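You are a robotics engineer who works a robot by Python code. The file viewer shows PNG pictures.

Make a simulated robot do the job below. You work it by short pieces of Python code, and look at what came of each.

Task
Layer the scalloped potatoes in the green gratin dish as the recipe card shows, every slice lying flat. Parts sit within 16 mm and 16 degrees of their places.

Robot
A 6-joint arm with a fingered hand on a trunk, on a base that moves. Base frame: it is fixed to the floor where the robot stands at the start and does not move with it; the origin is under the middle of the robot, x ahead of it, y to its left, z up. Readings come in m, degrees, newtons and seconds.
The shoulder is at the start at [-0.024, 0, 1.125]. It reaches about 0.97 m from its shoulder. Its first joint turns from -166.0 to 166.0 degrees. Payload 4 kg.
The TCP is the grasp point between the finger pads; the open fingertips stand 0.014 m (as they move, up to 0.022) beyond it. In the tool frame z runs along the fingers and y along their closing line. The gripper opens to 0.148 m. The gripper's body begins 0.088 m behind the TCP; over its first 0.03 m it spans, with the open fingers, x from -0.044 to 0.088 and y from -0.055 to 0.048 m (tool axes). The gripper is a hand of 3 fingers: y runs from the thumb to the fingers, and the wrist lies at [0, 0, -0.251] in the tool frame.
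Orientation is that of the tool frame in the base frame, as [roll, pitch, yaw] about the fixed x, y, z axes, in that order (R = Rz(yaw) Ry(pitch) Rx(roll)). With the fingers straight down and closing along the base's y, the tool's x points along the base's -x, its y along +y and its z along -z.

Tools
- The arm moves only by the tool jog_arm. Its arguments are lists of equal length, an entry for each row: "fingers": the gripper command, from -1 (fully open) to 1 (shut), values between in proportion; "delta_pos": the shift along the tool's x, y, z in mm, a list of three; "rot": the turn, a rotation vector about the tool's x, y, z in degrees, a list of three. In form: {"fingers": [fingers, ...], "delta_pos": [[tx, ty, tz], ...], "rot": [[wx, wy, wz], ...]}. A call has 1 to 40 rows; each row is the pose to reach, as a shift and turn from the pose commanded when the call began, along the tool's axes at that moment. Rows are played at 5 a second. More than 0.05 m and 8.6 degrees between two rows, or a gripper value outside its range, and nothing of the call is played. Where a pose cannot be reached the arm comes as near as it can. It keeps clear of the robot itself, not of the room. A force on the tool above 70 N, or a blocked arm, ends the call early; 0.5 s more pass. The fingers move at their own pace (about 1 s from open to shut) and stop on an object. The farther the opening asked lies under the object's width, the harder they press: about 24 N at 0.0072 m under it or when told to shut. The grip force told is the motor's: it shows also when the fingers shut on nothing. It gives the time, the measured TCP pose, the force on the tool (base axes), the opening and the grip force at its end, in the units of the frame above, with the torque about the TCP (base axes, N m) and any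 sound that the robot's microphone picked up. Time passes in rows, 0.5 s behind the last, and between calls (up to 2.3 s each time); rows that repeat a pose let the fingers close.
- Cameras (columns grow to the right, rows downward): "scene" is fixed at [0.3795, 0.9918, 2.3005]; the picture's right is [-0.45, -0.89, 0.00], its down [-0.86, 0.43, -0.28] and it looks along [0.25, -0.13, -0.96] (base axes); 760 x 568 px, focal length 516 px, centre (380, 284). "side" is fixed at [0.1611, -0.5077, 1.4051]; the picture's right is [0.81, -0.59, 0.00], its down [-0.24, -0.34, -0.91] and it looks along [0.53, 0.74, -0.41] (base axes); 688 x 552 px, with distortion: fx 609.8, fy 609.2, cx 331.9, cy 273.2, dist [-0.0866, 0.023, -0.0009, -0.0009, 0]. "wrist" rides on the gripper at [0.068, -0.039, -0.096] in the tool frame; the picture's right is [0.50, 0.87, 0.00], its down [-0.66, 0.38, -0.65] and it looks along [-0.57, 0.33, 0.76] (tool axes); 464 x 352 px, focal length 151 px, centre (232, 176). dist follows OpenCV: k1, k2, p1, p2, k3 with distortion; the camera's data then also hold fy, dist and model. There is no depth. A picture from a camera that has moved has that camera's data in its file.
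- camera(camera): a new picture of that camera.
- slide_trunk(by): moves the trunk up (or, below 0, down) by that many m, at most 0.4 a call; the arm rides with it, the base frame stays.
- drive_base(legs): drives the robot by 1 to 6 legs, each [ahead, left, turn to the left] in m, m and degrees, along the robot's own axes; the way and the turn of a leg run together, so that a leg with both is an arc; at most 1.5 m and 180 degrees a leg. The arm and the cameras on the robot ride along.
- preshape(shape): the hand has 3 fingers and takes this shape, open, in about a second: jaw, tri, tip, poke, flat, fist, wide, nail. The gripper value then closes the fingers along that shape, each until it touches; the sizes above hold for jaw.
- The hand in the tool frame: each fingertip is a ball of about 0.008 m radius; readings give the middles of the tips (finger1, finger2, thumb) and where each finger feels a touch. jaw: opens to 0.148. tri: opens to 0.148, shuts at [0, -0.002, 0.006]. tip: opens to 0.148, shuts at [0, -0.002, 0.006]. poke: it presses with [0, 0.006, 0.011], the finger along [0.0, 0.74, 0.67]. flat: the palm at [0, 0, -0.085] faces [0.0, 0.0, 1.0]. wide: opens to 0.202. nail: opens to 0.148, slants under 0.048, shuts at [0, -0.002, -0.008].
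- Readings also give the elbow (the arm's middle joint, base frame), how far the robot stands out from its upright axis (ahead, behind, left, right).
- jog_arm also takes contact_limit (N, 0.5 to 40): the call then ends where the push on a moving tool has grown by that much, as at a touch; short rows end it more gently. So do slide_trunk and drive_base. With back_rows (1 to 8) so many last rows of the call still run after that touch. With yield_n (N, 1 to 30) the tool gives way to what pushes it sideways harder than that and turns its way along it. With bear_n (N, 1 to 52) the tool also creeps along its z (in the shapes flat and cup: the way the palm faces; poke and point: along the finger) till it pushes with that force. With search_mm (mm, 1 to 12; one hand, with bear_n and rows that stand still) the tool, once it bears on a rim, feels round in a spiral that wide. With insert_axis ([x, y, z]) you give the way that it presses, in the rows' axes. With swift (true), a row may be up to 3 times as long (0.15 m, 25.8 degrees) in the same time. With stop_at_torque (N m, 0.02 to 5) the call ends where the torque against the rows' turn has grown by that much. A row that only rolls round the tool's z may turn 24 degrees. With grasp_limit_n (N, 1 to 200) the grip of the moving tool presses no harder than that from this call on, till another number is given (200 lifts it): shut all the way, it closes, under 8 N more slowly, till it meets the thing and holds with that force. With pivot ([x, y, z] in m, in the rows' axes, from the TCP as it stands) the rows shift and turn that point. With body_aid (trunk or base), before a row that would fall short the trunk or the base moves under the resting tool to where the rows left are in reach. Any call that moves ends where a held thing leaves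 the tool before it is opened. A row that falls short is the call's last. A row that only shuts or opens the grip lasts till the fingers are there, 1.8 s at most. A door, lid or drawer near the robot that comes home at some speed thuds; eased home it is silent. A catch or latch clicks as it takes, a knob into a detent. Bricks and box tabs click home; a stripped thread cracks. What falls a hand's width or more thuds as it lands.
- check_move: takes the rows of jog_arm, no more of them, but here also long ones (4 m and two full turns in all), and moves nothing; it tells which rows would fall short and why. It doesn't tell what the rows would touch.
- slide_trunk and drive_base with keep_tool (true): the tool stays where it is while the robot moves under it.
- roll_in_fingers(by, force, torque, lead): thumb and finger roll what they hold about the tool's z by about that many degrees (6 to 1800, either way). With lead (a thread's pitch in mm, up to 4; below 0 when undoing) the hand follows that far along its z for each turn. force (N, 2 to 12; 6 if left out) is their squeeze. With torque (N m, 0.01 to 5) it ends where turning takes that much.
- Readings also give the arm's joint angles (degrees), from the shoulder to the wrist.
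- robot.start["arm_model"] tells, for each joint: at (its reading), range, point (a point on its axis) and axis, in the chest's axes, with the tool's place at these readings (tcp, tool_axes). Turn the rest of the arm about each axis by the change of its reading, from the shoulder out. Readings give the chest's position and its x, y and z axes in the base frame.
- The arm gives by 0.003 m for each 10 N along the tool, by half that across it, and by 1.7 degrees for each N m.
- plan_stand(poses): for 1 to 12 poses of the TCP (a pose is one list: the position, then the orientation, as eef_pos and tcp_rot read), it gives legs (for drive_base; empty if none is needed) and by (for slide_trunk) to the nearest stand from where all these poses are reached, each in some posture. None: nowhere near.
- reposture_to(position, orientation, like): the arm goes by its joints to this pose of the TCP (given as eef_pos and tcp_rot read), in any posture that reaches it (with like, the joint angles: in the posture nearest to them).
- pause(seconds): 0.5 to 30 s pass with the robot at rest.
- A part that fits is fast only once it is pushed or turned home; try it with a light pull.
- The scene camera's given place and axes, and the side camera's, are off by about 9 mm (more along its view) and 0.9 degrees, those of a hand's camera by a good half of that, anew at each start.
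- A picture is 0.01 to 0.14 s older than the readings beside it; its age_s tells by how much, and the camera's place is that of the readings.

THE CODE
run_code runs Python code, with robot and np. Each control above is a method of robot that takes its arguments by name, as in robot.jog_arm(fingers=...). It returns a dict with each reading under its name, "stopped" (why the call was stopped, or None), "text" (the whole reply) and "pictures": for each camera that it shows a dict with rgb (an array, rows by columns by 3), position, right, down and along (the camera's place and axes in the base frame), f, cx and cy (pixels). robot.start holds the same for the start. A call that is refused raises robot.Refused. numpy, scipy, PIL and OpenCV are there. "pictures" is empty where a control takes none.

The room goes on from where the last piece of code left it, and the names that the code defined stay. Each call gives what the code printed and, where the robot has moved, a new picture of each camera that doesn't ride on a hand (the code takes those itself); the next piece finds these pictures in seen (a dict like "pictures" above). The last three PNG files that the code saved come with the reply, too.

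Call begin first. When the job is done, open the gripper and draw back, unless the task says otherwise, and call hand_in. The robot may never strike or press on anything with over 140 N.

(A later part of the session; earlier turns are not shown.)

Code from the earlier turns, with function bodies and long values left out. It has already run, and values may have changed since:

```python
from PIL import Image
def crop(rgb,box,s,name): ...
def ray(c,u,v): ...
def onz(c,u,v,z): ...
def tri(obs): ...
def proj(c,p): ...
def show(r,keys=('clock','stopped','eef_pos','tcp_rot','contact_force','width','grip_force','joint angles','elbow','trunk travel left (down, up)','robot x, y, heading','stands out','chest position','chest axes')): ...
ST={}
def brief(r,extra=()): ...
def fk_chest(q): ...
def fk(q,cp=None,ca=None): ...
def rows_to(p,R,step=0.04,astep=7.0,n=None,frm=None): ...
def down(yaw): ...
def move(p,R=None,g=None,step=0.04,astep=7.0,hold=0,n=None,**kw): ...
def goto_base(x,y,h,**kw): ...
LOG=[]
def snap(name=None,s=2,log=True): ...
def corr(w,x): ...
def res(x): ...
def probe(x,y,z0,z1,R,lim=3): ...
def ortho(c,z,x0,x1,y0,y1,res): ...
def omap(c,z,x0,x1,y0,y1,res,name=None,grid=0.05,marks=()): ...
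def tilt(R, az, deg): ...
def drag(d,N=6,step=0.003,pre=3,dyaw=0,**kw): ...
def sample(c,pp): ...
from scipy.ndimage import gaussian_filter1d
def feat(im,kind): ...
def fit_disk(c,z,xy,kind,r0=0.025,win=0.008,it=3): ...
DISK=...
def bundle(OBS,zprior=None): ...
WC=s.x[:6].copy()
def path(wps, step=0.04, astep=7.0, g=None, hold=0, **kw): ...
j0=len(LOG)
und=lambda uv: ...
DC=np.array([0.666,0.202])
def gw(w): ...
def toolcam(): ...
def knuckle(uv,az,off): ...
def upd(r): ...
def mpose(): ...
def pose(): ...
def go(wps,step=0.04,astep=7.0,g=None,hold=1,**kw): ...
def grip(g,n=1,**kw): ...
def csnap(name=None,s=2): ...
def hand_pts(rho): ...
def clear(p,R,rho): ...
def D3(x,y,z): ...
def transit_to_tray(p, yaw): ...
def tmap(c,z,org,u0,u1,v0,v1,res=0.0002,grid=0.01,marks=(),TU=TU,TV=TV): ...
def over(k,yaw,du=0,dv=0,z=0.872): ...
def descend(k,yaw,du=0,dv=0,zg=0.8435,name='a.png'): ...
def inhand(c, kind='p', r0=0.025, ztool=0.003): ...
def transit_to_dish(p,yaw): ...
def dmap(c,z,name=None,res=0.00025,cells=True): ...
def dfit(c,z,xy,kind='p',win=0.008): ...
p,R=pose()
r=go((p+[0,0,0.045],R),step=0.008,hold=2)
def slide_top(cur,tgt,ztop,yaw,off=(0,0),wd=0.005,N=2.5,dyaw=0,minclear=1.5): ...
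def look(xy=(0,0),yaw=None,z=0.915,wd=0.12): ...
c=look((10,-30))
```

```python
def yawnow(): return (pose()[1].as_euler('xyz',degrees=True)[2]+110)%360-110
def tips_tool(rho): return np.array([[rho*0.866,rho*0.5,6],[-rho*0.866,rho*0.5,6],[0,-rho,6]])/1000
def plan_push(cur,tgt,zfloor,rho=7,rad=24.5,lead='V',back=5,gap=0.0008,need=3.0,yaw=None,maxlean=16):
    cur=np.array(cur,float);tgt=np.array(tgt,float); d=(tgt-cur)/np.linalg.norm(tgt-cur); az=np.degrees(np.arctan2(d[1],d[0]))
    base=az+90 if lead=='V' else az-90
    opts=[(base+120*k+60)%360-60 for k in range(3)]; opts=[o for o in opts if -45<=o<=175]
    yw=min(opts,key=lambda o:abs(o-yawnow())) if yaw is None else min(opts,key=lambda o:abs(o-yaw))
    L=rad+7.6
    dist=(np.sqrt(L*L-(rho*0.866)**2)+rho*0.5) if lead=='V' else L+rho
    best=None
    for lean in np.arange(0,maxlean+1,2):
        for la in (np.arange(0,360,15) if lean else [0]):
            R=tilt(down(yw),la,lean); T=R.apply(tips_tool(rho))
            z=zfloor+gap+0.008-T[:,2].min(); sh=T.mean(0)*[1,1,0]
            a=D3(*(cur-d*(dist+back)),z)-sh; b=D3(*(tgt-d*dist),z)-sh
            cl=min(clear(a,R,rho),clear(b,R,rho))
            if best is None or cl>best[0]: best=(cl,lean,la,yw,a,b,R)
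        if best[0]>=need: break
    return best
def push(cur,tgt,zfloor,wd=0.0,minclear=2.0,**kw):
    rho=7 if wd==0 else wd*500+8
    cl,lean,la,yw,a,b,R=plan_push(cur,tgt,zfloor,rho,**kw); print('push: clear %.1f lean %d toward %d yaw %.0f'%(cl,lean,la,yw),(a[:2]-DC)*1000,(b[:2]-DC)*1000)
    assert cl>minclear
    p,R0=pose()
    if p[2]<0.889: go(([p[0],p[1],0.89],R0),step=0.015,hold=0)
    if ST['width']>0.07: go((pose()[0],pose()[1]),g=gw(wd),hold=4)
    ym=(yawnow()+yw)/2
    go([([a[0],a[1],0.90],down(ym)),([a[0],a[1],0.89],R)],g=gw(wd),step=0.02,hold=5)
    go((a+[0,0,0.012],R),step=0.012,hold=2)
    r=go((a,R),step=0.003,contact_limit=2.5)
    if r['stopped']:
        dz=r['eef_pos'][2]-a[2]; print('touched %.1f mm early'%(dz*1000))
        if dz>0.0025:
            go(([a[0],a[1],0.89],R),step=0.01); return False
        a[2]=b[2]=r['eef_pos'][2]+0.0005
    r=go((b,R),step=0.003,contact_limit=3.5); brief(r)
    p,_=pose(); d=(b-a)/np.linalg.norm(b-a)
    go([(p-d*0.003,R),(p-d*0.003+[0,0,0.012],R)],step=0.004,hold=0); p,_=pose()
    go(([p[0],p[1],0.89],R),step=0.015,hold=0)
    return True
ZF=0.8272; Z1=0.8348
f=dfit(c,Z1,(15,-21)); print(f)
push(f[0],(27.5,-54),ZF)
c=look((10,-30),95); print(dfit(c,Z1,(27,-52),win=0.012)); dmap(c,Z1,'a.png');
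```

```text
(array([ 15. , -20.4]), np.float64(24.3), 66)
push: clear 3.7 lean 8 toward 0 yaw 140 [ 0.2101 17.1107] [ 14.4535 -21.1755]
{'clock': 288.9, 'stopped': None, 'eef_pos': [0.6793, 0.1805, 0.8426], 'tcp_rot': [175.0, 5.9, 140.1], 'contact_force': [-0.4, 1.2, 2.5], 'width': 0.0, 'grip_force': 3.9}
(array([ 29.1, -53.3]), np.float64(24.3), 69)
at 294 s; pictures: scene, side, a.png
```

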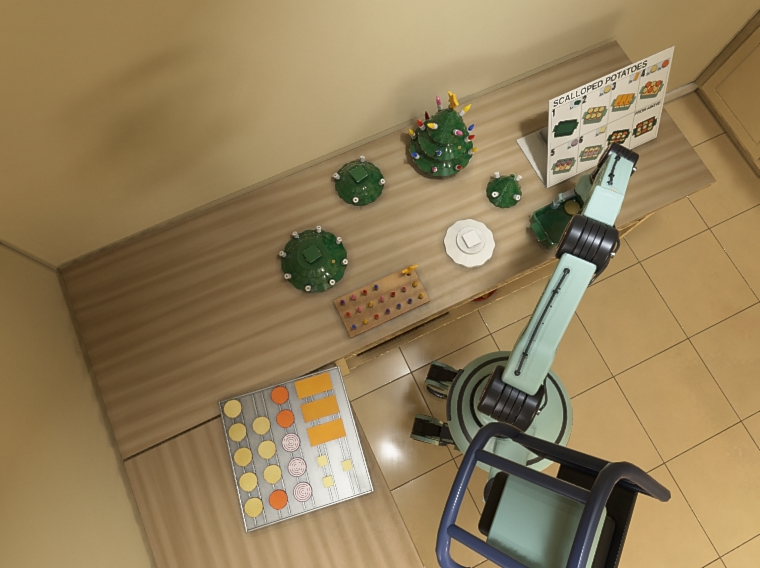

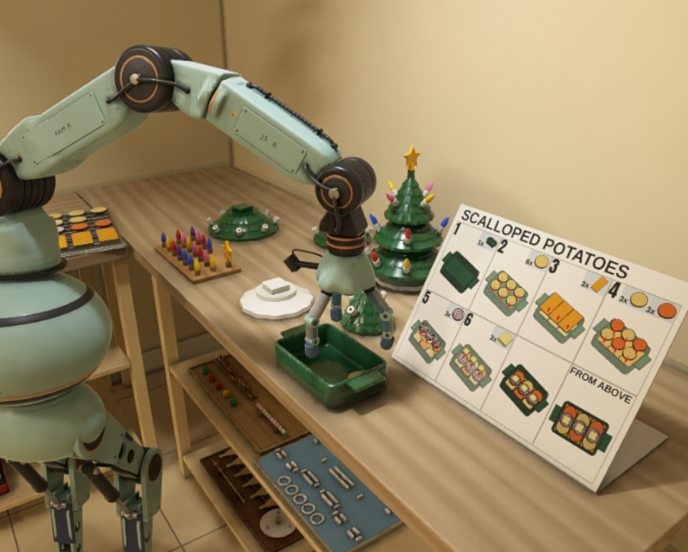

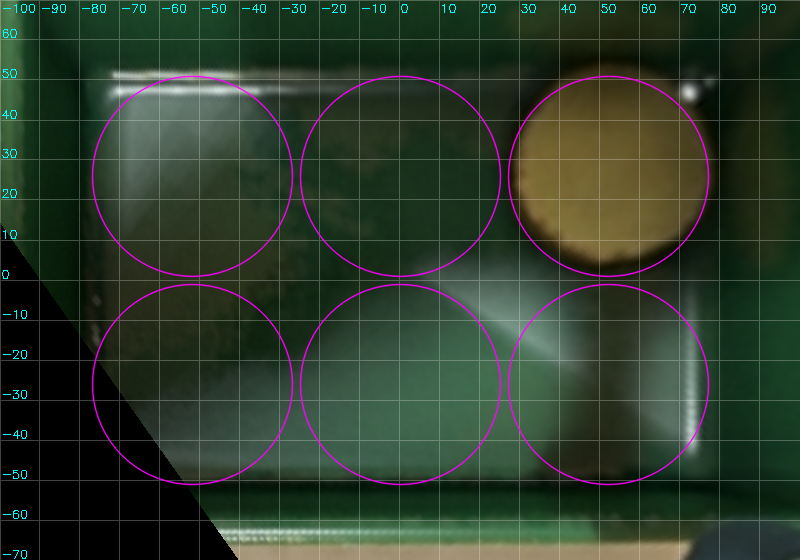

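```python
def transit_to_tray(p,yaw,wd=0.062):
    p0,R0=pose(); y0=yawnow()
    wp=[(np.array([p0[0],p0[1],0.96]),R0)]
    via=[[0.67,0.50,0.98],[0.68,0.80,0.98],[0.60,1.05,0.96]]
    for v,f in zip(via,(0.25,0.55,0.8)): wp.append((np.array(v),down(y0+(yaw-y0)*f)))
    wp.append((np.array([p[0],p[1],0.92]),down(yaw)))
    path(wp,step=0.045,astep=7.5,g=gw(wd),hold=3)
    return go((np.array(p),down(yaw)),step=0.015,hold=3)
def transit_to_dish(p,yaw):
    p0,R0=pose(); y0=(R0.as_euler('xyz',degrees=True)[2]+10)%360-10
    wp=[(np.array([p0[0],p0[1],0.93]),R0)]
    via=[[0.62,1.05,0.96],[0.68,0.80,0.97],[0.68,0.50,0.96]]
    for v,f in zip(via,(0.2,0.45,0.75)): wp.append((np.array(v),down(y0+(yaw-y0)*f)))
    wp.append((np.array([p[0],p[1],0.93]),down(yaw)))
    r=path(wp,step=0.035,astep=7,hold=3)
    assert not r['stopped']
    return go((np.array(p),down(yaw)),step=0.012,hold=3)
def close_lift(kind='p',lim=4):
    r=grip(1,9,grasp_limit_n=lim); brief(r,('touch',))
    p,R=pose()
    r=go((p+[0,0,0.024],R),step=0.006,hold=2); brief(r,('touch',))
    c=csnap('b.png',2); 
    if kind in 'pso': print('in hand',inhand(c,kind))
    t=np.array(r.get('touch',[]),object)
    return r
def held_ok(w0=0.041,w1=0.051):
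    t=ST.get('touch'); return w0<ST['width']<w1 and t is not None and len(t)==3 and all(x is not None and len(x)==3 and abs(x[2]-0.006)<0.003 for x in t)
def fetch(k,yaw,du=0,dv=0,zg=0.8432,wd=0.062):
    transit_to_tray(over(k,yaw,du,dv),yaw,wd)
    r=descend(k,yaw,du,dv,zg)
    if r['stopped'] and r['eef_pos'][2]>0.8462:
        csnap('b.png',2); raise RuntimeError('stopped high')
    close_lift(DISK[k][2])
    assert held_ok(), 'hold not good'
def lay(xy,yaw,zsup,R=None,wd=0.055,dz=0.0,rho=36):
    # zsup: height that the lowest fingertip should just reach
    R=down(yaw) if R is None else R
    T=R.apply(tips_tool(31.5)); sh=T.mean(0)*[1,1,0]
    b=D3(xy[0],xy[1],zsup+0.008-T[:,2].min()+0.0005+dz)-sh
    cl=clear(b,R,rho); print('lay clearance %.1f'%cl); assert cl>1.5
    r=go(([b[0],b[1],0.885],R),step=0.012,astep=4,hold=2)
    r=go((b+[0,0,0.008],R),step=0.006,contact_limit=2.5)
    if not r['stopped']: r=go((b,R),step=0.002,contact_limit=2.5)
    brief(r,('touch',))
    if r['stopped'] and r['eef_pos'][2]-b[2]>0.004:
        csnap('b.png',2); raise RuntimeError('stopped high')
    p,_=pose()
    grip(gw(wd),6)
    go(([p[0],p[1],0.89],R),step=0.008,hold=2)
fetch('B4',136.7,0,-0.003)
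transit_to_dish(D3(-14,-16,0.895),30)
lay((-14,-16),30,ZF)
c=csnap(); f=dfit(c,Z1,(-14,-16)); print(f); dmap(c,Z1,'a.png');
```

```text
fit (array([0.5217, 1.2687]), np.float64(0.023928174113811974), 65) prior [0.5236 1.2683]
{'clock': 304.1, 'stopped': None, 'eef_pos': [0.5211, 1.2668, 0.8446], 'tcp_rot': [180.0, 0.2, 136.8], 'contact_force': [-0.9, 0.3, 0.8], 'width': 0.0619, 'grip_force': 0.0}
est [0.5219 1.2659 0.8437]
{'clock': 307.0, 'stopped': None, 'eef_pos': [0.5211, 1.2668, 0.8445], 'tcp_rot': [180.0, 0.2, 136.8], 'contact_force': [-0.2, 0.1, 1.1], 'width': 0.0466, 'grip_force': 3.7, 'touch': [[0.02, 0.0122, 0.0053], [-0.0236, 0.0142, 0.0064], [-0.0001, -0.0234, 0.005]]}
{'clock': 308.6, 'stopped': None, 'eef_pos': [0.5216, 1.2666, 0.8686], 'tcp_rot': [180.0, 0.2, 136.8], 'contact_force': [-1.0, -1.3, -0.1], 'width': 0.0467, 'grip_force': 4.1, 'touch': [[0.0195, 0.0124, 0.0067], [-0.0225, 0.0136, 0.0071], [-0.0001, -0.0241, 0.0046]]}
in hand (array([-0.0011, -0.    ]), np.float64(0.023802700059919094), 56)
lay clearance 4.5
{'clock': 322.0, 'stopped': None, 'eef_pos': [0.6512, 0.185, 0.8424], 'tcp_rot': [180.0, -0.2, 30.0], 'contact_force': [0.8, 0.7, 0.5], 'width': 0.0455, 'grip_force': 4.1, 'touch': [[0.0199, 0.0132, 0.0057], [-0.0222, 0.0142, 0.0058], [0.0, -0.0231, 0.0056]]}
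(array([-11.9, -15.4]), np.float64(24.2), 70)
at 326 s; pictures: scene, side, b.png, a.png
```

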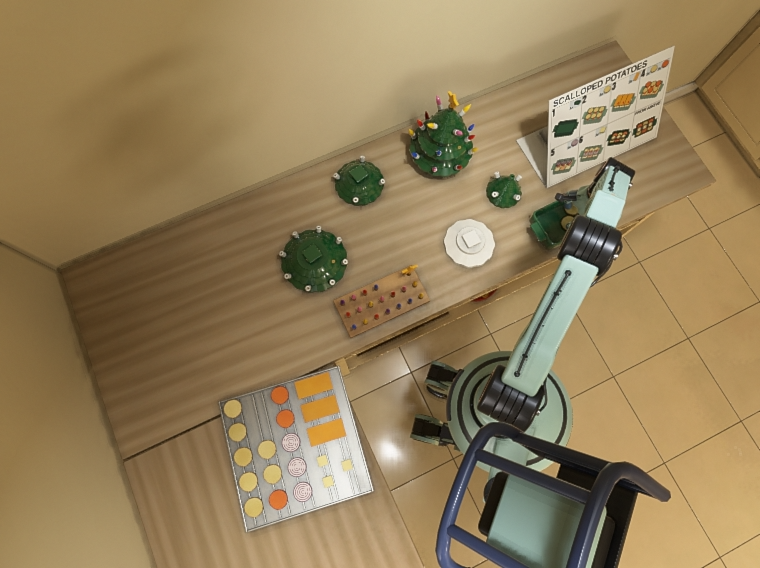

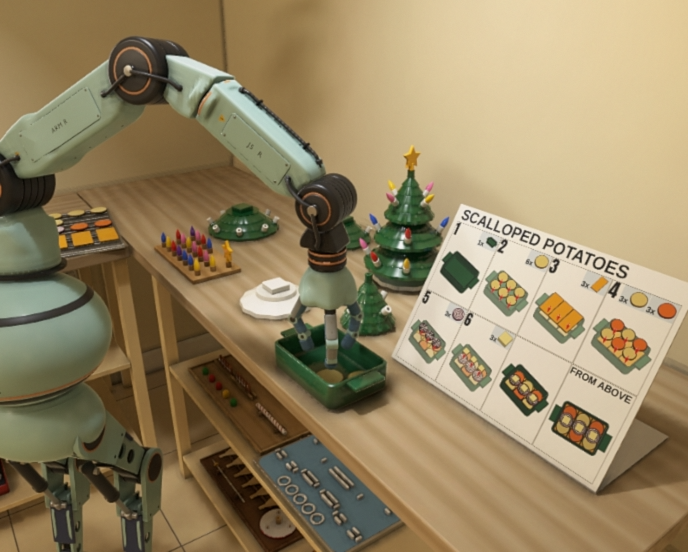

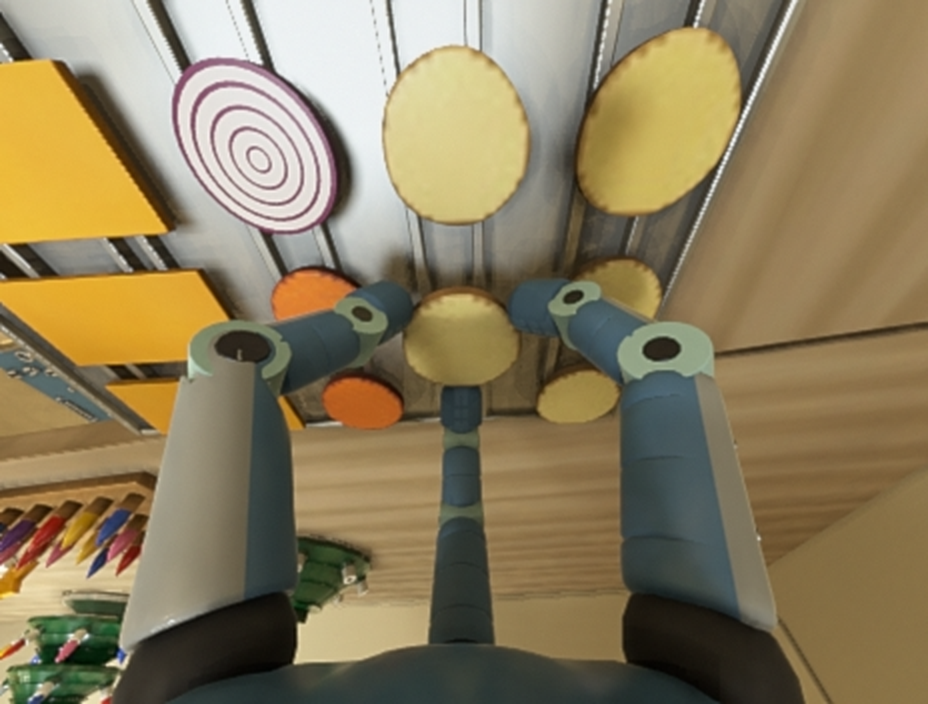

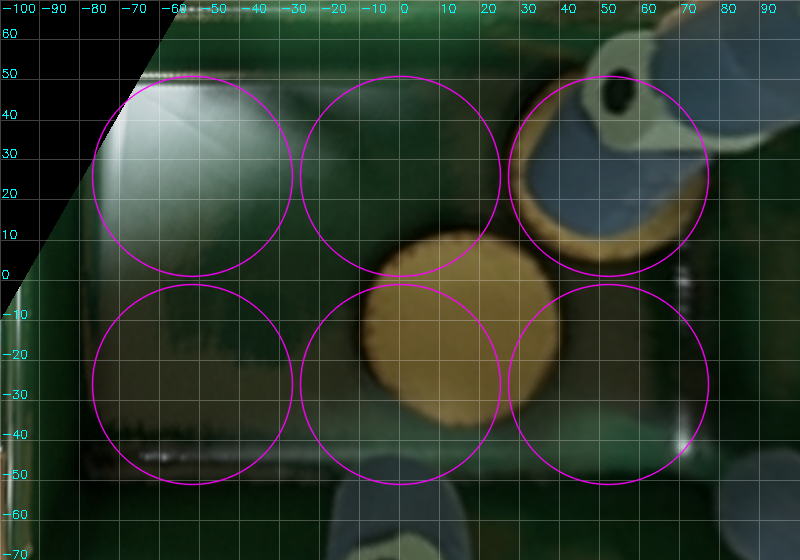

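```python
def dish_fit(c):
    E=[]
    for (n,half,ext) in (((1,0),0.060,0.07),((-1,0),0.060,0.07),((0,1),0.087,0.046),((0,-1),0.087,0.046)):
        n=np.array(n,float);t=np.array([-n[1],n[0]])
        if (c['position'][:2]-DC)@n>half: continue
        ts=np.linspace(-ext,ext,40)
        if half>0.08: ts=ts[np.abs(ts)>0.034]
        ds=np.arange(half-0.007,half+0.007,0.0002)
        pp=DC+ts[:,None,None]*t+ds[None,:,None]*n; pp=np.concatenate([pp,np.full(pp.shape[:2]+(1,),0.867)],-1)
        im,ok=sample(c,pp); f=im[...,0]-0.5*im[...,1]
        g=gaussian_filter1d(f,3,axis=1,order=1); j=g.argmax(1)
        good=ok.all(1)&(g.max(1)>1.0)&(im[:,-1,0]>im[:,-1,2]*1.1)&(im[:,0,1]>im[:,0,2]*1.05)&(im[:,0,1]>im[:,0,0])
        if good.sum()>4:
            d=ds[j][good]; k=np.polyfit(ts[good],d,1) if np.ptp(ts[good])>0.05 else (np.nan,0)
            E.append((n.tolist(),round((np.median(d)-half)*1000,1),round(np.degrees(k[0]),1),int(good.sum())))
    return E
for w in LOG[j0:j0+4]: print(dish_fit(corr(w,WC)))
push((-12.5,-15.6),(-27,-54),ZF)
c=look((0,-40),60); print(dfit(c,Z1,(27,-52),win=0.012),dfit(c,Z1,(-27,-52),win=0.012),dish_fit(c)); dmap(c,Z1,'a.png');
```

```text
[([1.0, 0.0], np.float64(-0.2), np.float64(0.2), 40), ([-1.0, 0.0], np.float64(1.0), np.float64(0.2), 40), ([0.0, -1.0], np.float64(1.9), np.float64(-0.5), 12)]
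[([1.0, 0.0], np.float64(-0.0), np.float64(0.2), 40), ([-1.0, 0.0], np.float64(1.5), np.float64(0.3), 40), ([0.0, 1.0], np.float64(0.1), np.float64(-0.3), 12), ([0.0, -1.0], np.float64(1.1), np.float64(2.9), 12)]
[([1.0, 0.0], np.float64(2.2), np.float64(-0.2), 40), ([0.0, 1.0], np.float64(1.3), np.float64(-0.4), 12), ([0.0, -1.0], np.float64(1.2), np.float64(-0.1), 12)]
[([-1.0, 0.0], np.float64(1.2), np.float64(1.4), 35), ([0.0, 1.0], np.float64(0.6), np.float64(1.5), 12), ([0.0, -1.0], np.float64(0.6), np.float64(-0.5), 12)]
push: clear 4.3 lean 8 toward 180 yaw -21 [ 2.4733 21.842 ] [-13.793  -21.2356]
STOPPED: stopped in row 15: the force on the tool changed by as much as was asked; the commanded pose now lies on the row's line, as far along as the tool got
{'clock': 335.0, 'stopped': "stopped in row 15: the force on the tool changed by as much as was asked; the commanded pose now lies on the row's line, as far along as the tool got", 'eef_pos': [0.654, 0.1884, 0.8433], 'tcp_rot': [177.4, 7.3, -20.8], 'contact_force': [-0.7, -0.8, 3.1], 'width': 0.0, 'grip_force': 4.0}
(array([ 27.5, -53.6]), np.float64(24.2), 68) (array([-27.6, -46.4]), np.float64(24.1), 60) [([1.0, 0.0], np.float64(0.2), np.float64(0.0), 36), ([-1.0, 0.0], np.float64(0.8), np.float64(0.9), 36), ([0.0, -1.0], np.float64(2.6), np.float64(-0.0), 12)]
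at 341 s; pictures: scene, side, a.png
```

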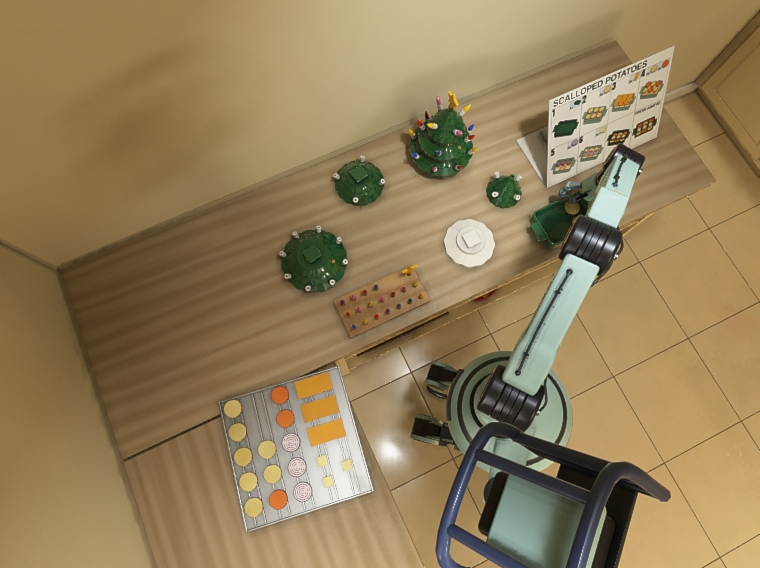

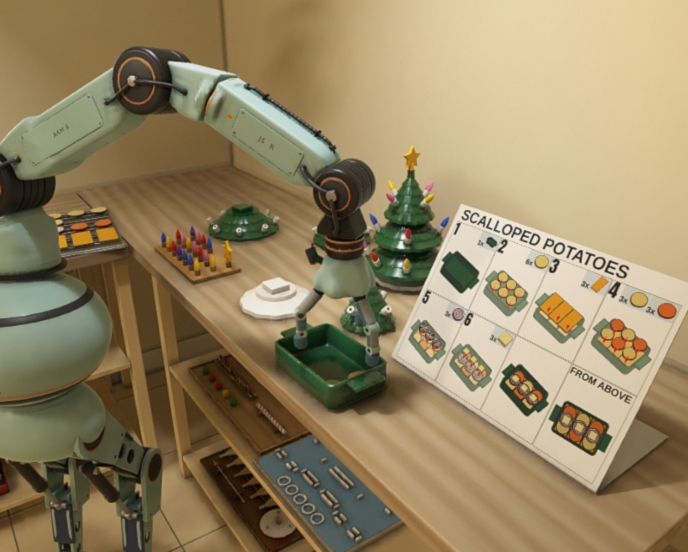

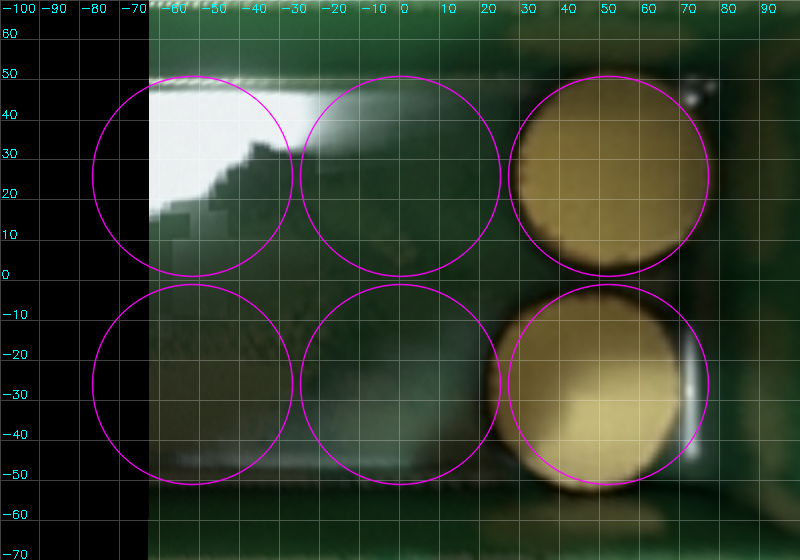

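```python
ZF=0.8275
push((-27.6,-46.4),(-27,-54),ZF,lead='one',gap=0.0013,back=4)
c=look((0,-40),60); print(dfit(c,Z1,(27,-52),win=0.012),dfit(c,Z1,(-27,-52),win=0.012),dish_fit(c)); dmap(c,Z1,'c.png');
fetch('B3',136.7,0,-0.003)
transit_to_dish(D3(14,19,0.895),90)
lay((14,19),90,ZF)
c=csnap(); f=dfit(c,Z1,(14,19)); print(f); dmap(c,Z1,'a.png');
```

```text
push: clear -1.4 lean 16 toward 180 yaw 65 [-29.3383  -3.4337] [-28.4234 -15.0213]
Traceback (most recent call last):
  File "code40", line 3, in <module>
    push((-27.6,-46.4),(-27,-54),ZF,lead='one',gap=0.0013,back=4)
    ~~~~^^^^^^^^^^^^^^^^^^^^^^^^^^^^^^^^^^^^^^^^^^^^^^^^^^^^^^^^^
  File "code37", line 24, in push
    assert cl>minclear
           ^^^^^^^^^^^
AssertionError
at 341 s; pictures: none, as the robot has not moved
```

```python
_pp=plan_push
def plan_one(cur,tgt,zfloor,rho=7,rad=24.5,back=4,gap=0.0013,need=3.0,maxlean=16,obst=(),**kw):
    cur=np.array(cur,float);tgt=np.array(tgt,float); d=(tgt-cur)/np.linalg.norm(tgt-cur); L=rad+7.6; best=None; yn=yawnow()
    for lean in np.arange(0,maxlean+1,4):
        for la in (np.arange(0,360,30) if lean else [0]):
            for yw in range(-20,171,10):
                R=tilt(down(yw),la,lean); T=R.apply(tips_tool(rho)); i=np.argmax(T[:,:2]@d)
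                if T[i,2]-T[:,2].min()>0.0015: continue
                rel=(T[:,:2]-T[i,:2])*1000-d*L
                if np.sort(np.linalg.norm(rel,axis=1))[1]<L+2: continue
                z=zfloor+gap+0.008-T[:,2].min(); sh=T[i]*[1,1,0]
                a=D3(*(cur-d*(L+back)),z)-sh; b=D3(*(tgt-d*L),z)-sh
                cl=min(clear(a,R,rho),clear(b,R,rho))
                for o in obst:
                    for e in (a,b): cl=min(cl,np.linalg.norm(((e+T)[:,:2]-DC)*1000-o,axis=1).min()-32+2)
                sc=min(cl,6)-abs(yw-yn)*0.003
                if best is None or sc>best[0]: best=(sc,cl,lean,la,yw,a,b,R)
        if best and best[1]>=need: break
    return best[1:]
def plan_push(cur,tgt,zfloor,rho=7,lead='V',**kw):
    if lead=='V':
        kw.setdefault('gap',0.0013); return _pp(cur,tgt,zfloor,rho,lead='V',**kw)
    return plan_one(cur,tgt,zfloor,rho,**kw)
push((-27.6,-46.4),(-27.3,-54),ZF,lead='one')
c=look((0,-40),60); print(dfit(c,Z1,(27,-52),win=0.012),dfit(c,Z1,(-27,-52),win=0.012),dish_fit(c)); dmap(c,Z1,'c.png');
fetch('B3',136.7,0,-0.003)
transit_to_dish(D3(14,19,0.895),90)
lay((14,19),90,ZF)
c=csnap(); f=dfit(c,Z1,(14,19)); print(f); dmap(c,Z1,'a.png');
```

```text
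push: clear 6.0 lean 4 toward 180 yaw 30 [-25.114  -4.266] [-24.6563 -15.8629]
{'clock': 352.8, 'stopped': None, 'eef_pos': [0.6428, 0.1855, 0.8432], 'tcp_rot': [-178.1, 3.6, 30.0], 'contact_force': [-0.6, 0.0, 0.2], 'width': 0.0, 'grip_force': 3.8}
(array([ 27.4, -52.2]), np.float64(24.4), 70) (array([-27.6, -54.1]), np.float64(24.4), 70) [([1.0, 0.0], np.float64(0.4), np.float64(0.3), 37), ([-1.0, 0.0], np.float64(1.6), np.float64(0.5), 36), ([0.0, -1.0], np.float64(2.0), np.float64(-0.5), 12)]
fit (array([0.4581, 1.2789]), np.float64(0.024243948169204766), 63) prior [0.4594 1.2796]
{'clock': 367.9, 'stopped': None, 'eef_pos': [0.4575, 1.2772, 0.8425], 'tcp_rot': [180.0, 0.1, 136.7], 'contact_force': [0.1, 0.0, 0.7], 'width': 0.0619, 'grip_force': 0.2}
est [0.4581 1.2766 0.843 ]
{'clock': 370.7, 'stopped': None, 'eef_pos': [0.4574, 1.2772, 0.8428], 'tcp_rot': [180.0, 0.1, 136.7], 'contact_force': [-1.0, -1.0, -0.3], 'width': 0.0462, 'grip_force': 4.3, 'touch': [[0.0216, 0.0131, 0.0061], [-0.0227, 0.0141, 0.006], [0.0001, -0.0229, 0.0047]]}
{'clock': 372.2, 'stopped': None, 'eef_pos': [0.4577, 1.2783, 0.8679], 'tcp_rot': [180.0, 0.0, 136.7], 'contact_force': [0.2, -0.6, 0.0], 'width': 0.0469, 'grip_force': 4.1, 'touch': [[0.021, 0.013, 0.0059], [-0.0215, 0.0143, 0.006], [-0.0005, -0.0229, 0.005]]}
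in hand (array([-0.0011,  0.0009]), np.float64(0.023890030497862737), 58)
lay clearance 4.6
{'clock': 385.5, 'stopped': None, 'eef_pos': [0.6783, 0.2209, 0.8423], 'tcp_rot': [-180.0, -0.1, 90.1], 'contact_force': [0.0, -0.1, 1.0], 'width': 0.0459, 'grip_force': 4.0, 'touch': [[0.0206, 0.0129, 0.0062], [-0.0228, 0.0132, 0.006], [0.0004, -0.023, 0.0044]]}
(array([13.7, 19. ]), np.float64(24.2), 72)
at 389 s; pictures: scene, side, c.png, b.png, a.png
```

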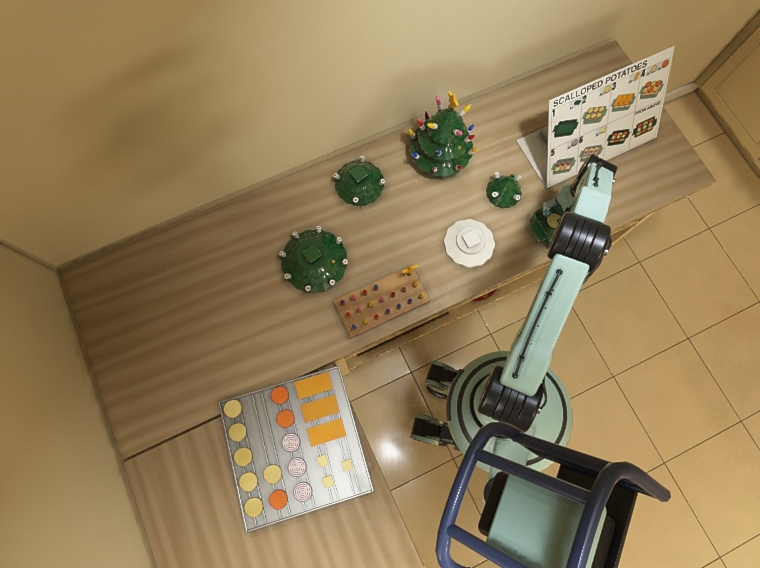

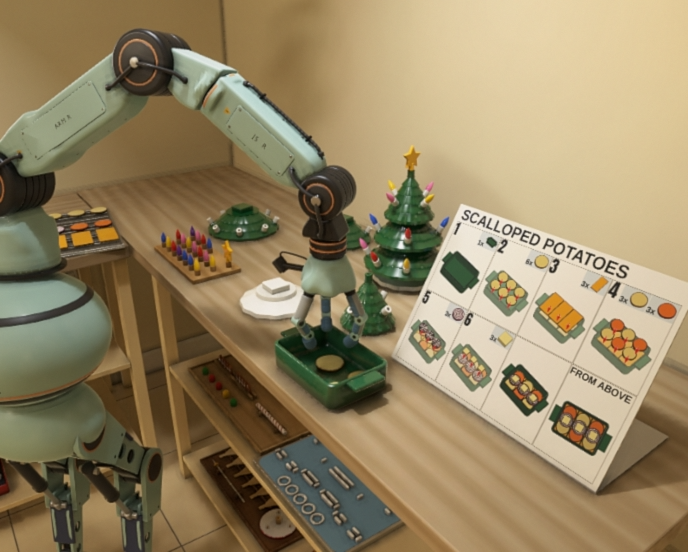

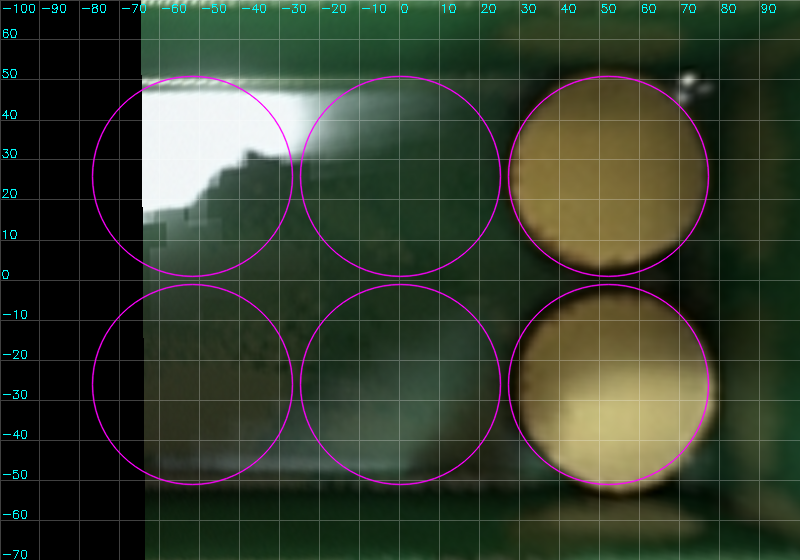

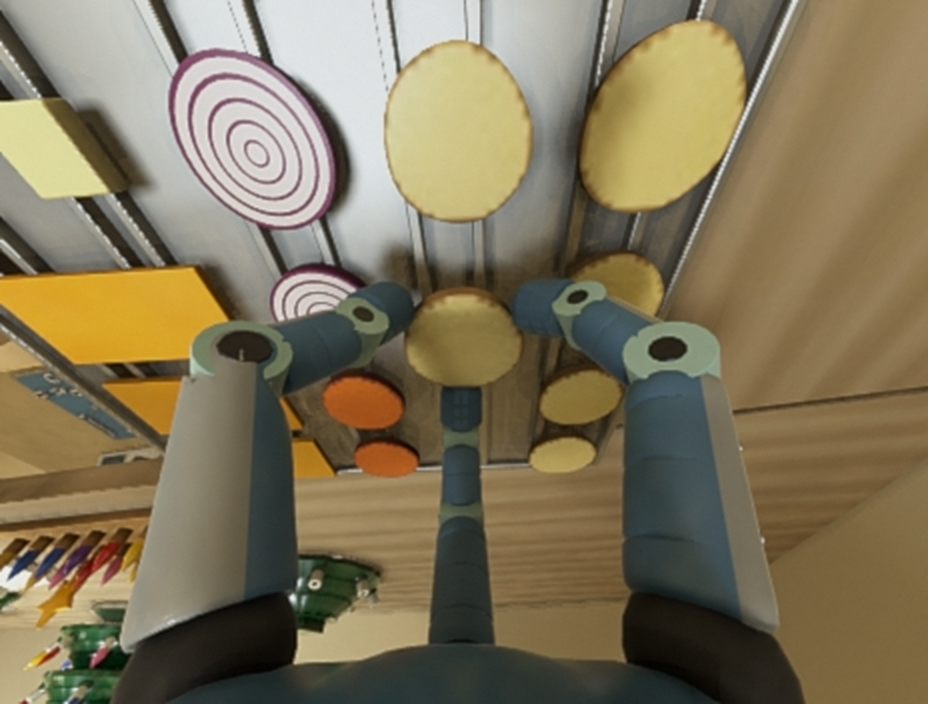

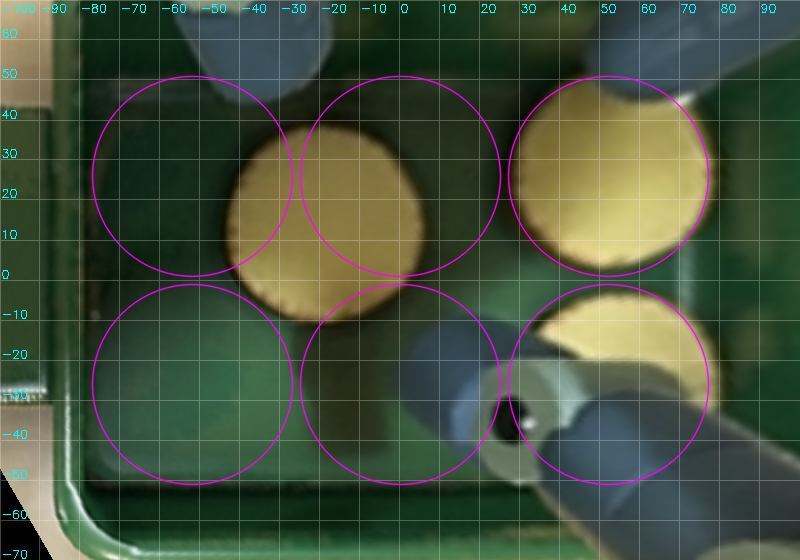

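```python
DC=np.array([0.6657,0.2016])
push((14,19.4),(26.8,54),ZF)
c=look((0,30),60); print(dfit(c,Z1,(27,52),win=0.012),dish_fit(c)); dmap(c,Z1,'c.png');
fetch('B2',136.7,0,-0.003)
transit_to_dish(D3(-14,17,0.895),30)
lay((-14,17),30,ZF)
c=csnap(); f=dfit(c,Z1,(-14,17)); print(f); dmap(c,Z1,'a.png');
```

```text
push: clear 4.6 lean 8 toward 0 yaw 40 [ -0.7213 -18.1362] [13.8135 21.1532]
{'clock': 397.8, 'stopped': None, 'eef_pos': [0.6794, 0.2209, 0.8434], 'tcp_rot': [174.7, -6.1, 40.0], 'contact_force': [-0.4, 0.6, -0.2], 'width': 0.0001, 'grip_force': 4.0}
(array([26.1, 52.8]), np.float64(24.0), 61) [([1.0, 0.0], np.float64(-0.8), np.float64(-0.2), 40), ([-1.0, 0.0], np.float64(2.0), np.float64(0.0), 40), ([0.0, -1.0], np.float64(-0.3), np.float64(1.6), 12)]
fit (array([0.3946, 1.2905]), np.float64(0.024408816584192156), 63) prior [0.3955 1.2911]
{'clock': 413.4, 'stopped': None, 'eef_pos': [0.3935, 1.2881, 0.8424], 'tcp_rot': [-180.0, 0.1, 137.0], 'contact_force': [0.0, 0.2, -1.0], 'width': 0.0617, 'grip_force': 0.0}
est [0.3942 1.288  0.8429]
{'clock': 416.2, 'stopped': None, 'eef_pos': [0.3934, 1.2881, 0.8425], 'tcp_rot': [-180.0, 0.1, 137.0], 'contact_force': [0.0, -1.1, -0.5], 'width': 0.0437, 'grip_force': 3.9, 'touch': [[0.0221, 0.0123, 0.0067], [-0.0221, 0.0141, 0.0061], [0.0008, -0.0221, 0.0063]]}
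{'clock': 417.7, 'stopped': None, 'eef_pos': [0.3937, 1.2884, 0.8671], 'tcp_rot': [179.9, 0.1, 137.0], 'contact_force': [-0.1, -0.1, 0.6], 'width': 0.0437, 'grip_force': 4.0, 'touch': [[0.0218, 0.014, 0.0064], [-0.0231, 0.0142, 0.0058], [0.0003, -0.0219, 0.0058]]}
in hand (array([-0.0006,  0.0019]), np.float64(0.024124401879153344), 56)
lay clearance 4.6
{'clock': 431.4, 'stopped': None, 'eef_pos': [0.652, 0.219, 0.842], 'tcp_rot': [179.9, 0.1, 30.4], 'contact_force': [-1.0, -0.5, -0.1], 'width': 0.0447, 'grip_force': 4.0, 'touch': [[0.0221, 0.0137, 0.0051], [-0.0214, 0.0143, 0.0058], [0.0003, -0.0222, 0.0062]]}
(array([-11.9,  17. ]), np.float64(24.2), 68)
at 435 s; pictures: scene, side, c.png, b.png, a.png
```

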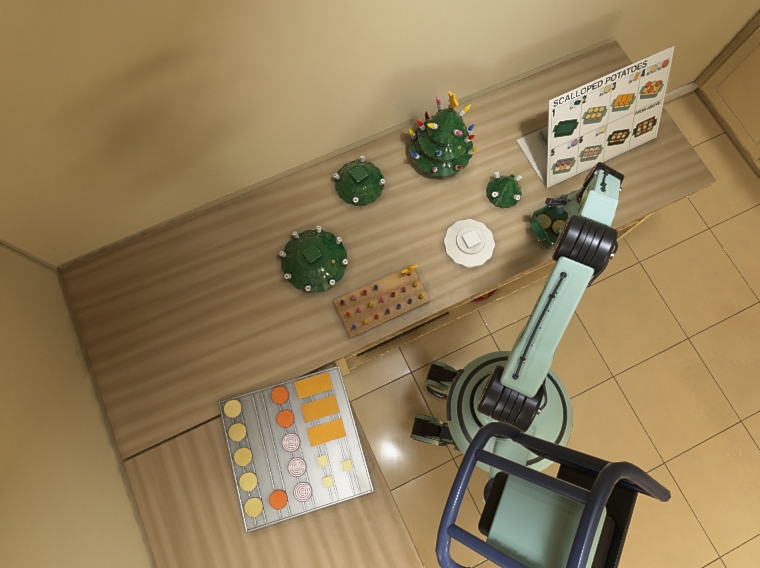

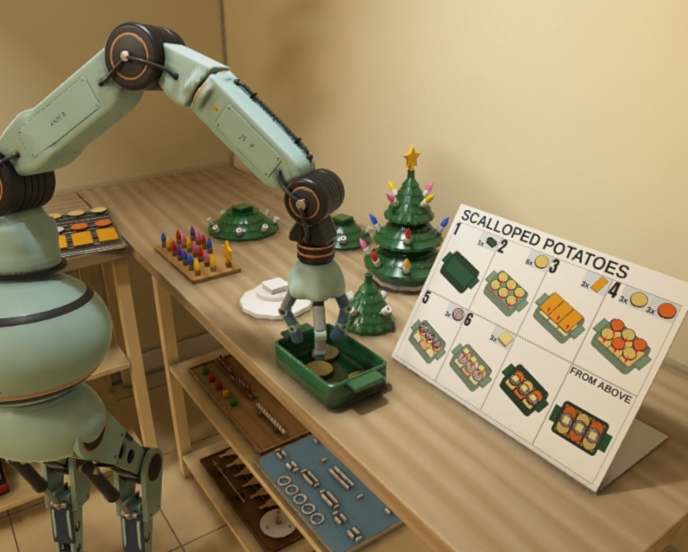

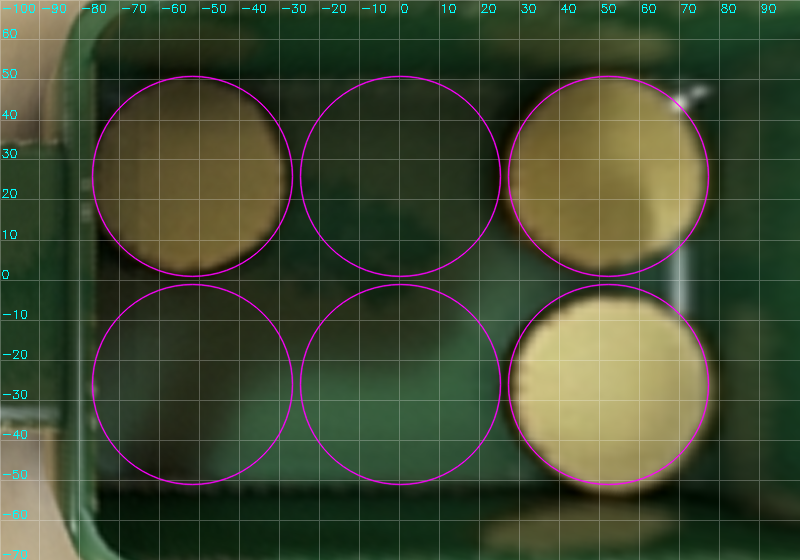

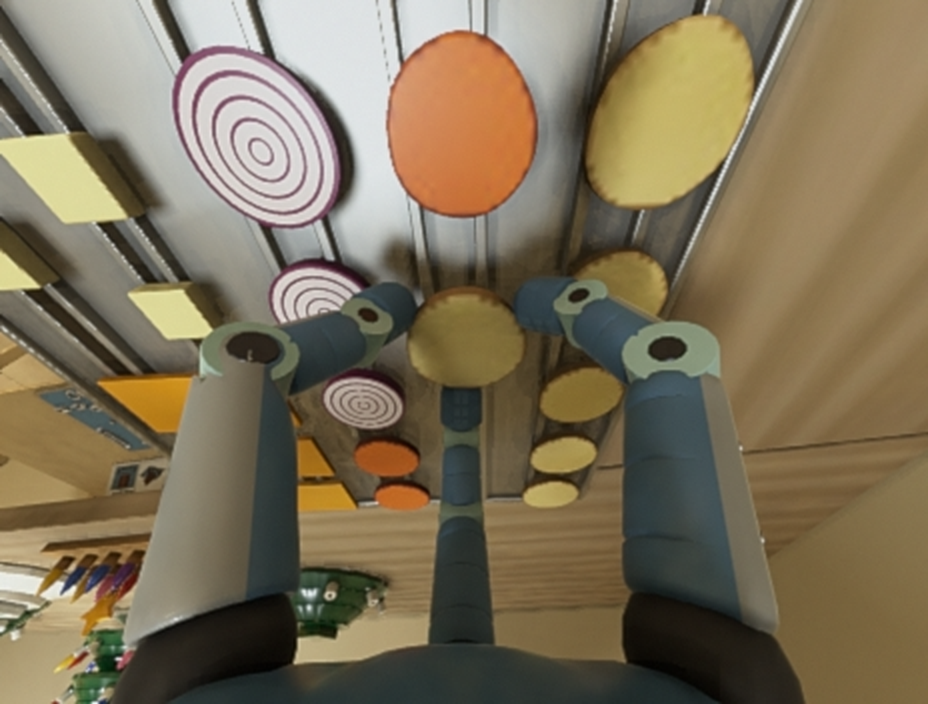

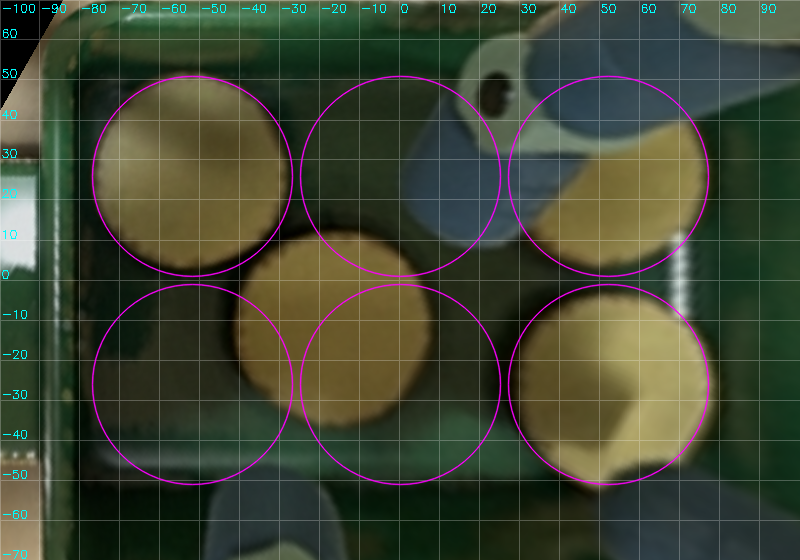

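```python
push((-12.2,17.2),(-27.5,54.5),ZF)
c=look((0,25),60); print([dfit(c,Z1,(a*27,b*53)) for a in (1,-1) for b in (1,-1)],dish_fit(c)); dmap(c,Z1,'c.png');
for x in (14,16,18,20,22,24,26):
    row=[]
    for lean in (0,4,8,12):
        R=tilt(down(90),0,lean);T=R.apply(tips_tool(31.5)); zs=max(ZF+0.008-T[2,2],Z1+0.008-T[0,2])
        row.append((round(clear(D3(x,0,zs+0.0005)-T.mean(0)*[1,1,0],R,35.5),1),round((zs+T[:,2].mean()-0.004-ZF)*1000)))
    print(x,row)
fetch('A4',169.7,0,0)
```

```text
push: clear 4.8 lean 8 toward 180 yaw 82 [  3.8236 -19.8284] [-13.3739  22.0976]
{'clock': 444.3, 'stopped': None, 'eef_pos': [0.6521, 0.2227, 0.8441], 'tcp_rot': [-172.2, 1.0, 82.0], 'contact_force': [-0.1, -0.4, 3.2], 'width': 0.0002, 'grip_force': 3.7}
[(array([25.9, 52.8]), np.float64(24.1), 65), (array([ 26.5, -51.3]), np.float64(24.1), 67), (array([-30.4,  52.2]), np.float64(23.9), 65), (array([-28.7, -52.9]), np.float64(24.4), 70)] [([1.0, 0.0], np.float64(-1.0), np.float64(-0.1), 40), ([-1.0, 0.0], np.float64(2.4), np.float64(0.0), 40), ([0.0, -1.0], np.float64(-0.4), np.float64(2.7), 12)]
14 [(5.8, 11), (4.8, 10), (-0.1, 9), (-3.8, 11)]
16 [(3.8, 11), (5.7, 10), (1.4, 9), (-2.1, 11)]
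18 [(1.8, 11), (3.7, 10), (3.0, 9), (-0.8, 11)]
20 [(-0.2, 11), (1.8, 10), (3.7, 9), (0.7, 11)]
22 [(-2.2, 11), (-0.2, 10), (1.7, 9), (2.3, 11)]
24 [(-4.2, 11), (-2.2, 10), (-0.3, 9), (1.1, 11)]
26 [(-6.1, 11), (-4.1, 10), (-2.3, 9), (-0.9, 11)]
fit (array([0.5368, 1.3334]), np.float64(0.024385617824664432), 71) prior [0.5365 1.3327]
{'clock': 459.5, 'stopped': None, 'eef_pos': [0.538, 1.3331, 0.8422], 'tcp_rot': [180.0, -0.1, 170.1], 'contact_force': [0.0, 0.0, 0.0], 'width': 0.0626, 'grip_force': 0.1}
est [0.5371 1.333  0.8428]
{'clock': 462.3, 'stopped': None, 'eef_pos': [0.5379, 1.3332, 0.8426], 'tcp_rot': [180.0, -0.1, 170.1], 'contact_force': [0.4, 0.4, 0.2], 'width': 0.0462, 'grip_force': 3.8, 'touch': [[0.0211, 0.0125, 0.0057], [-0.0219, 0.0113, 0.0057], [0.0007, -0.026, 0.0061]]}
{'clock': 463.8, 'stopped': None, 'eef_pos': [0.5386, 1.3332, 0.8662], 'tcp_rot': [180.0, -0.1, 170.1], 'contact_force': [-0.8, 0.0, 0.2], 'width': 0.0459, 'grip_force': 4.2, 'touch': [[0.0217, 0.0105, 0.0058], [-0.0209, 0.0126, 0.0056], [0.0, -0.0253, 0.0055]]}
in hand (array([ 0.0005, -0.0012]), np.float64(0.02421894747891868), 50)
at 464 s; pictures: scene, side, c.png, b.png
```

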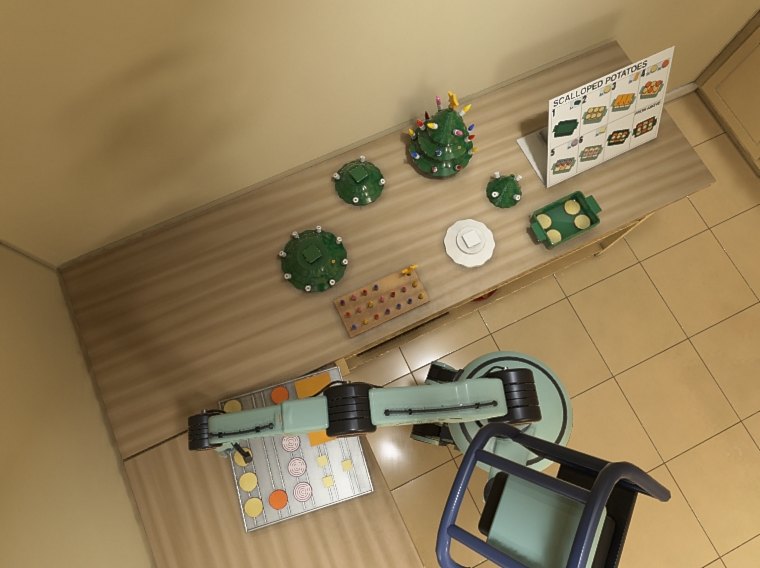

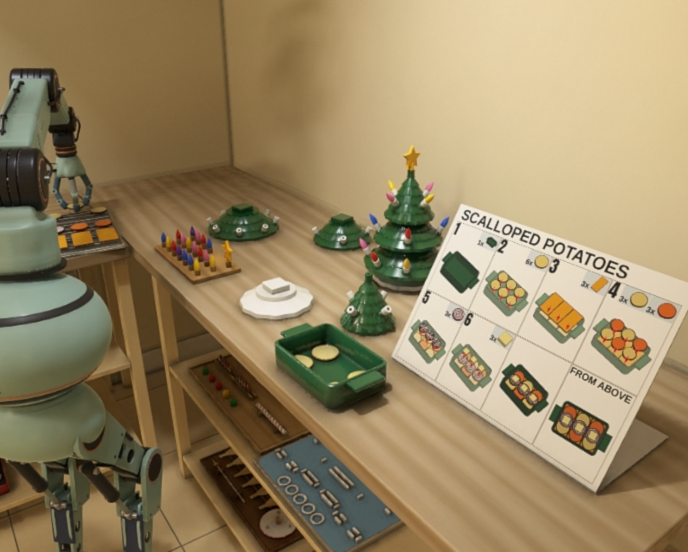

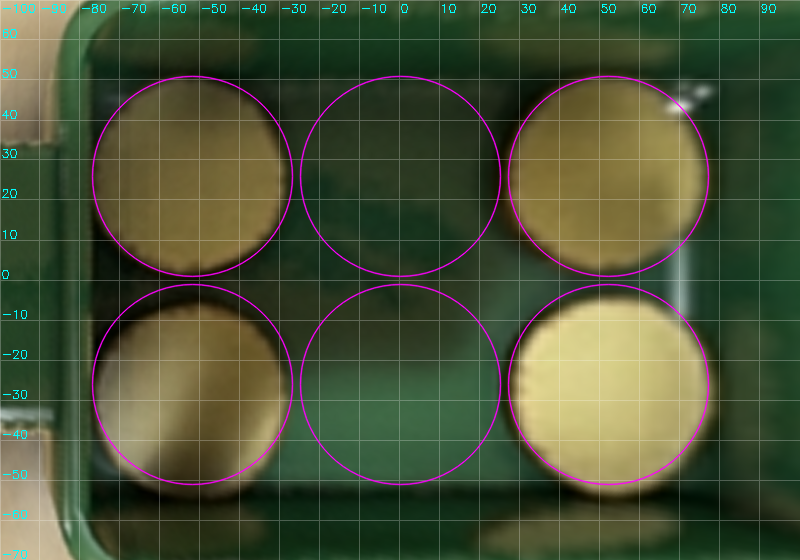

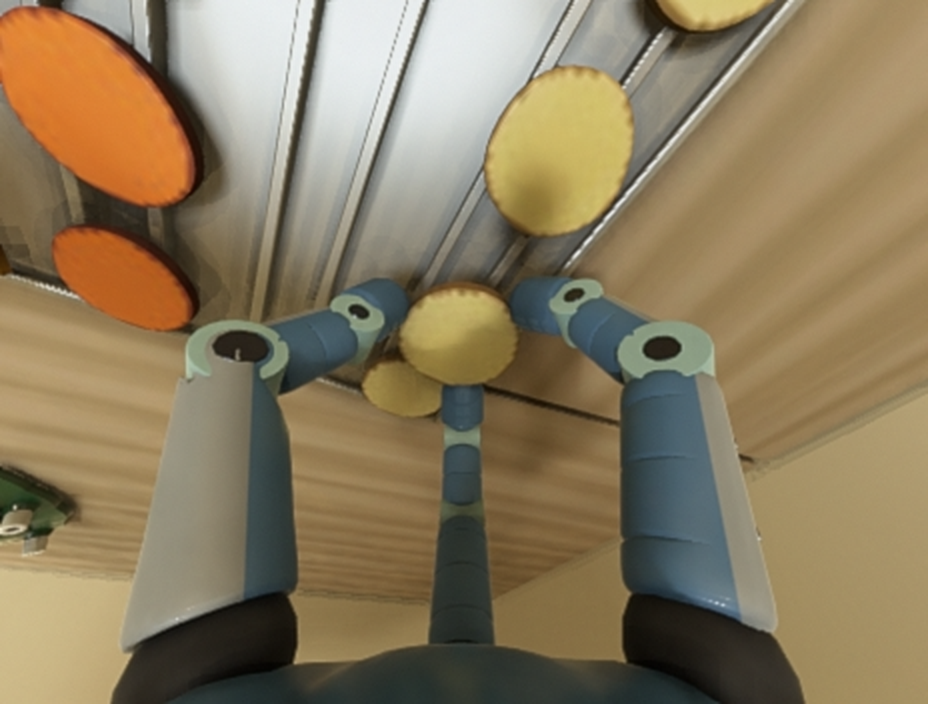

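```python
DC=np.array([0.6652,0.2018])
transit_to_dish(D3(-15,0,0.895),30)
lay((-15,0),30,Z1,dz=0.0003)
c=csnap(); f=dfit(c,Z1,(-15,0)); print(f); dmap(c,Z1,'a.png');
```

```text
lay clearance 4.6
{'clock': 476.8, 'stopped': None, 'eef_pos': [0.6499, 0.2014, 0.8493], 'tcp_rot': [-179.9, 0.1, 29.9], 'contact_force': [-0.1, -0.1, -0.2], 'width': 0.0462, 'grip_force': 4.8, 'touch': [[0.021, 0.012, 0.0055], [-0.021, 0.0118, 0.0056], [0.0002, -0.0249, 0.004]]}
(array([-14.4,   2.1]), np.float64(24.3), 63)
at 480 s; pictures: scene, side, a.png
```

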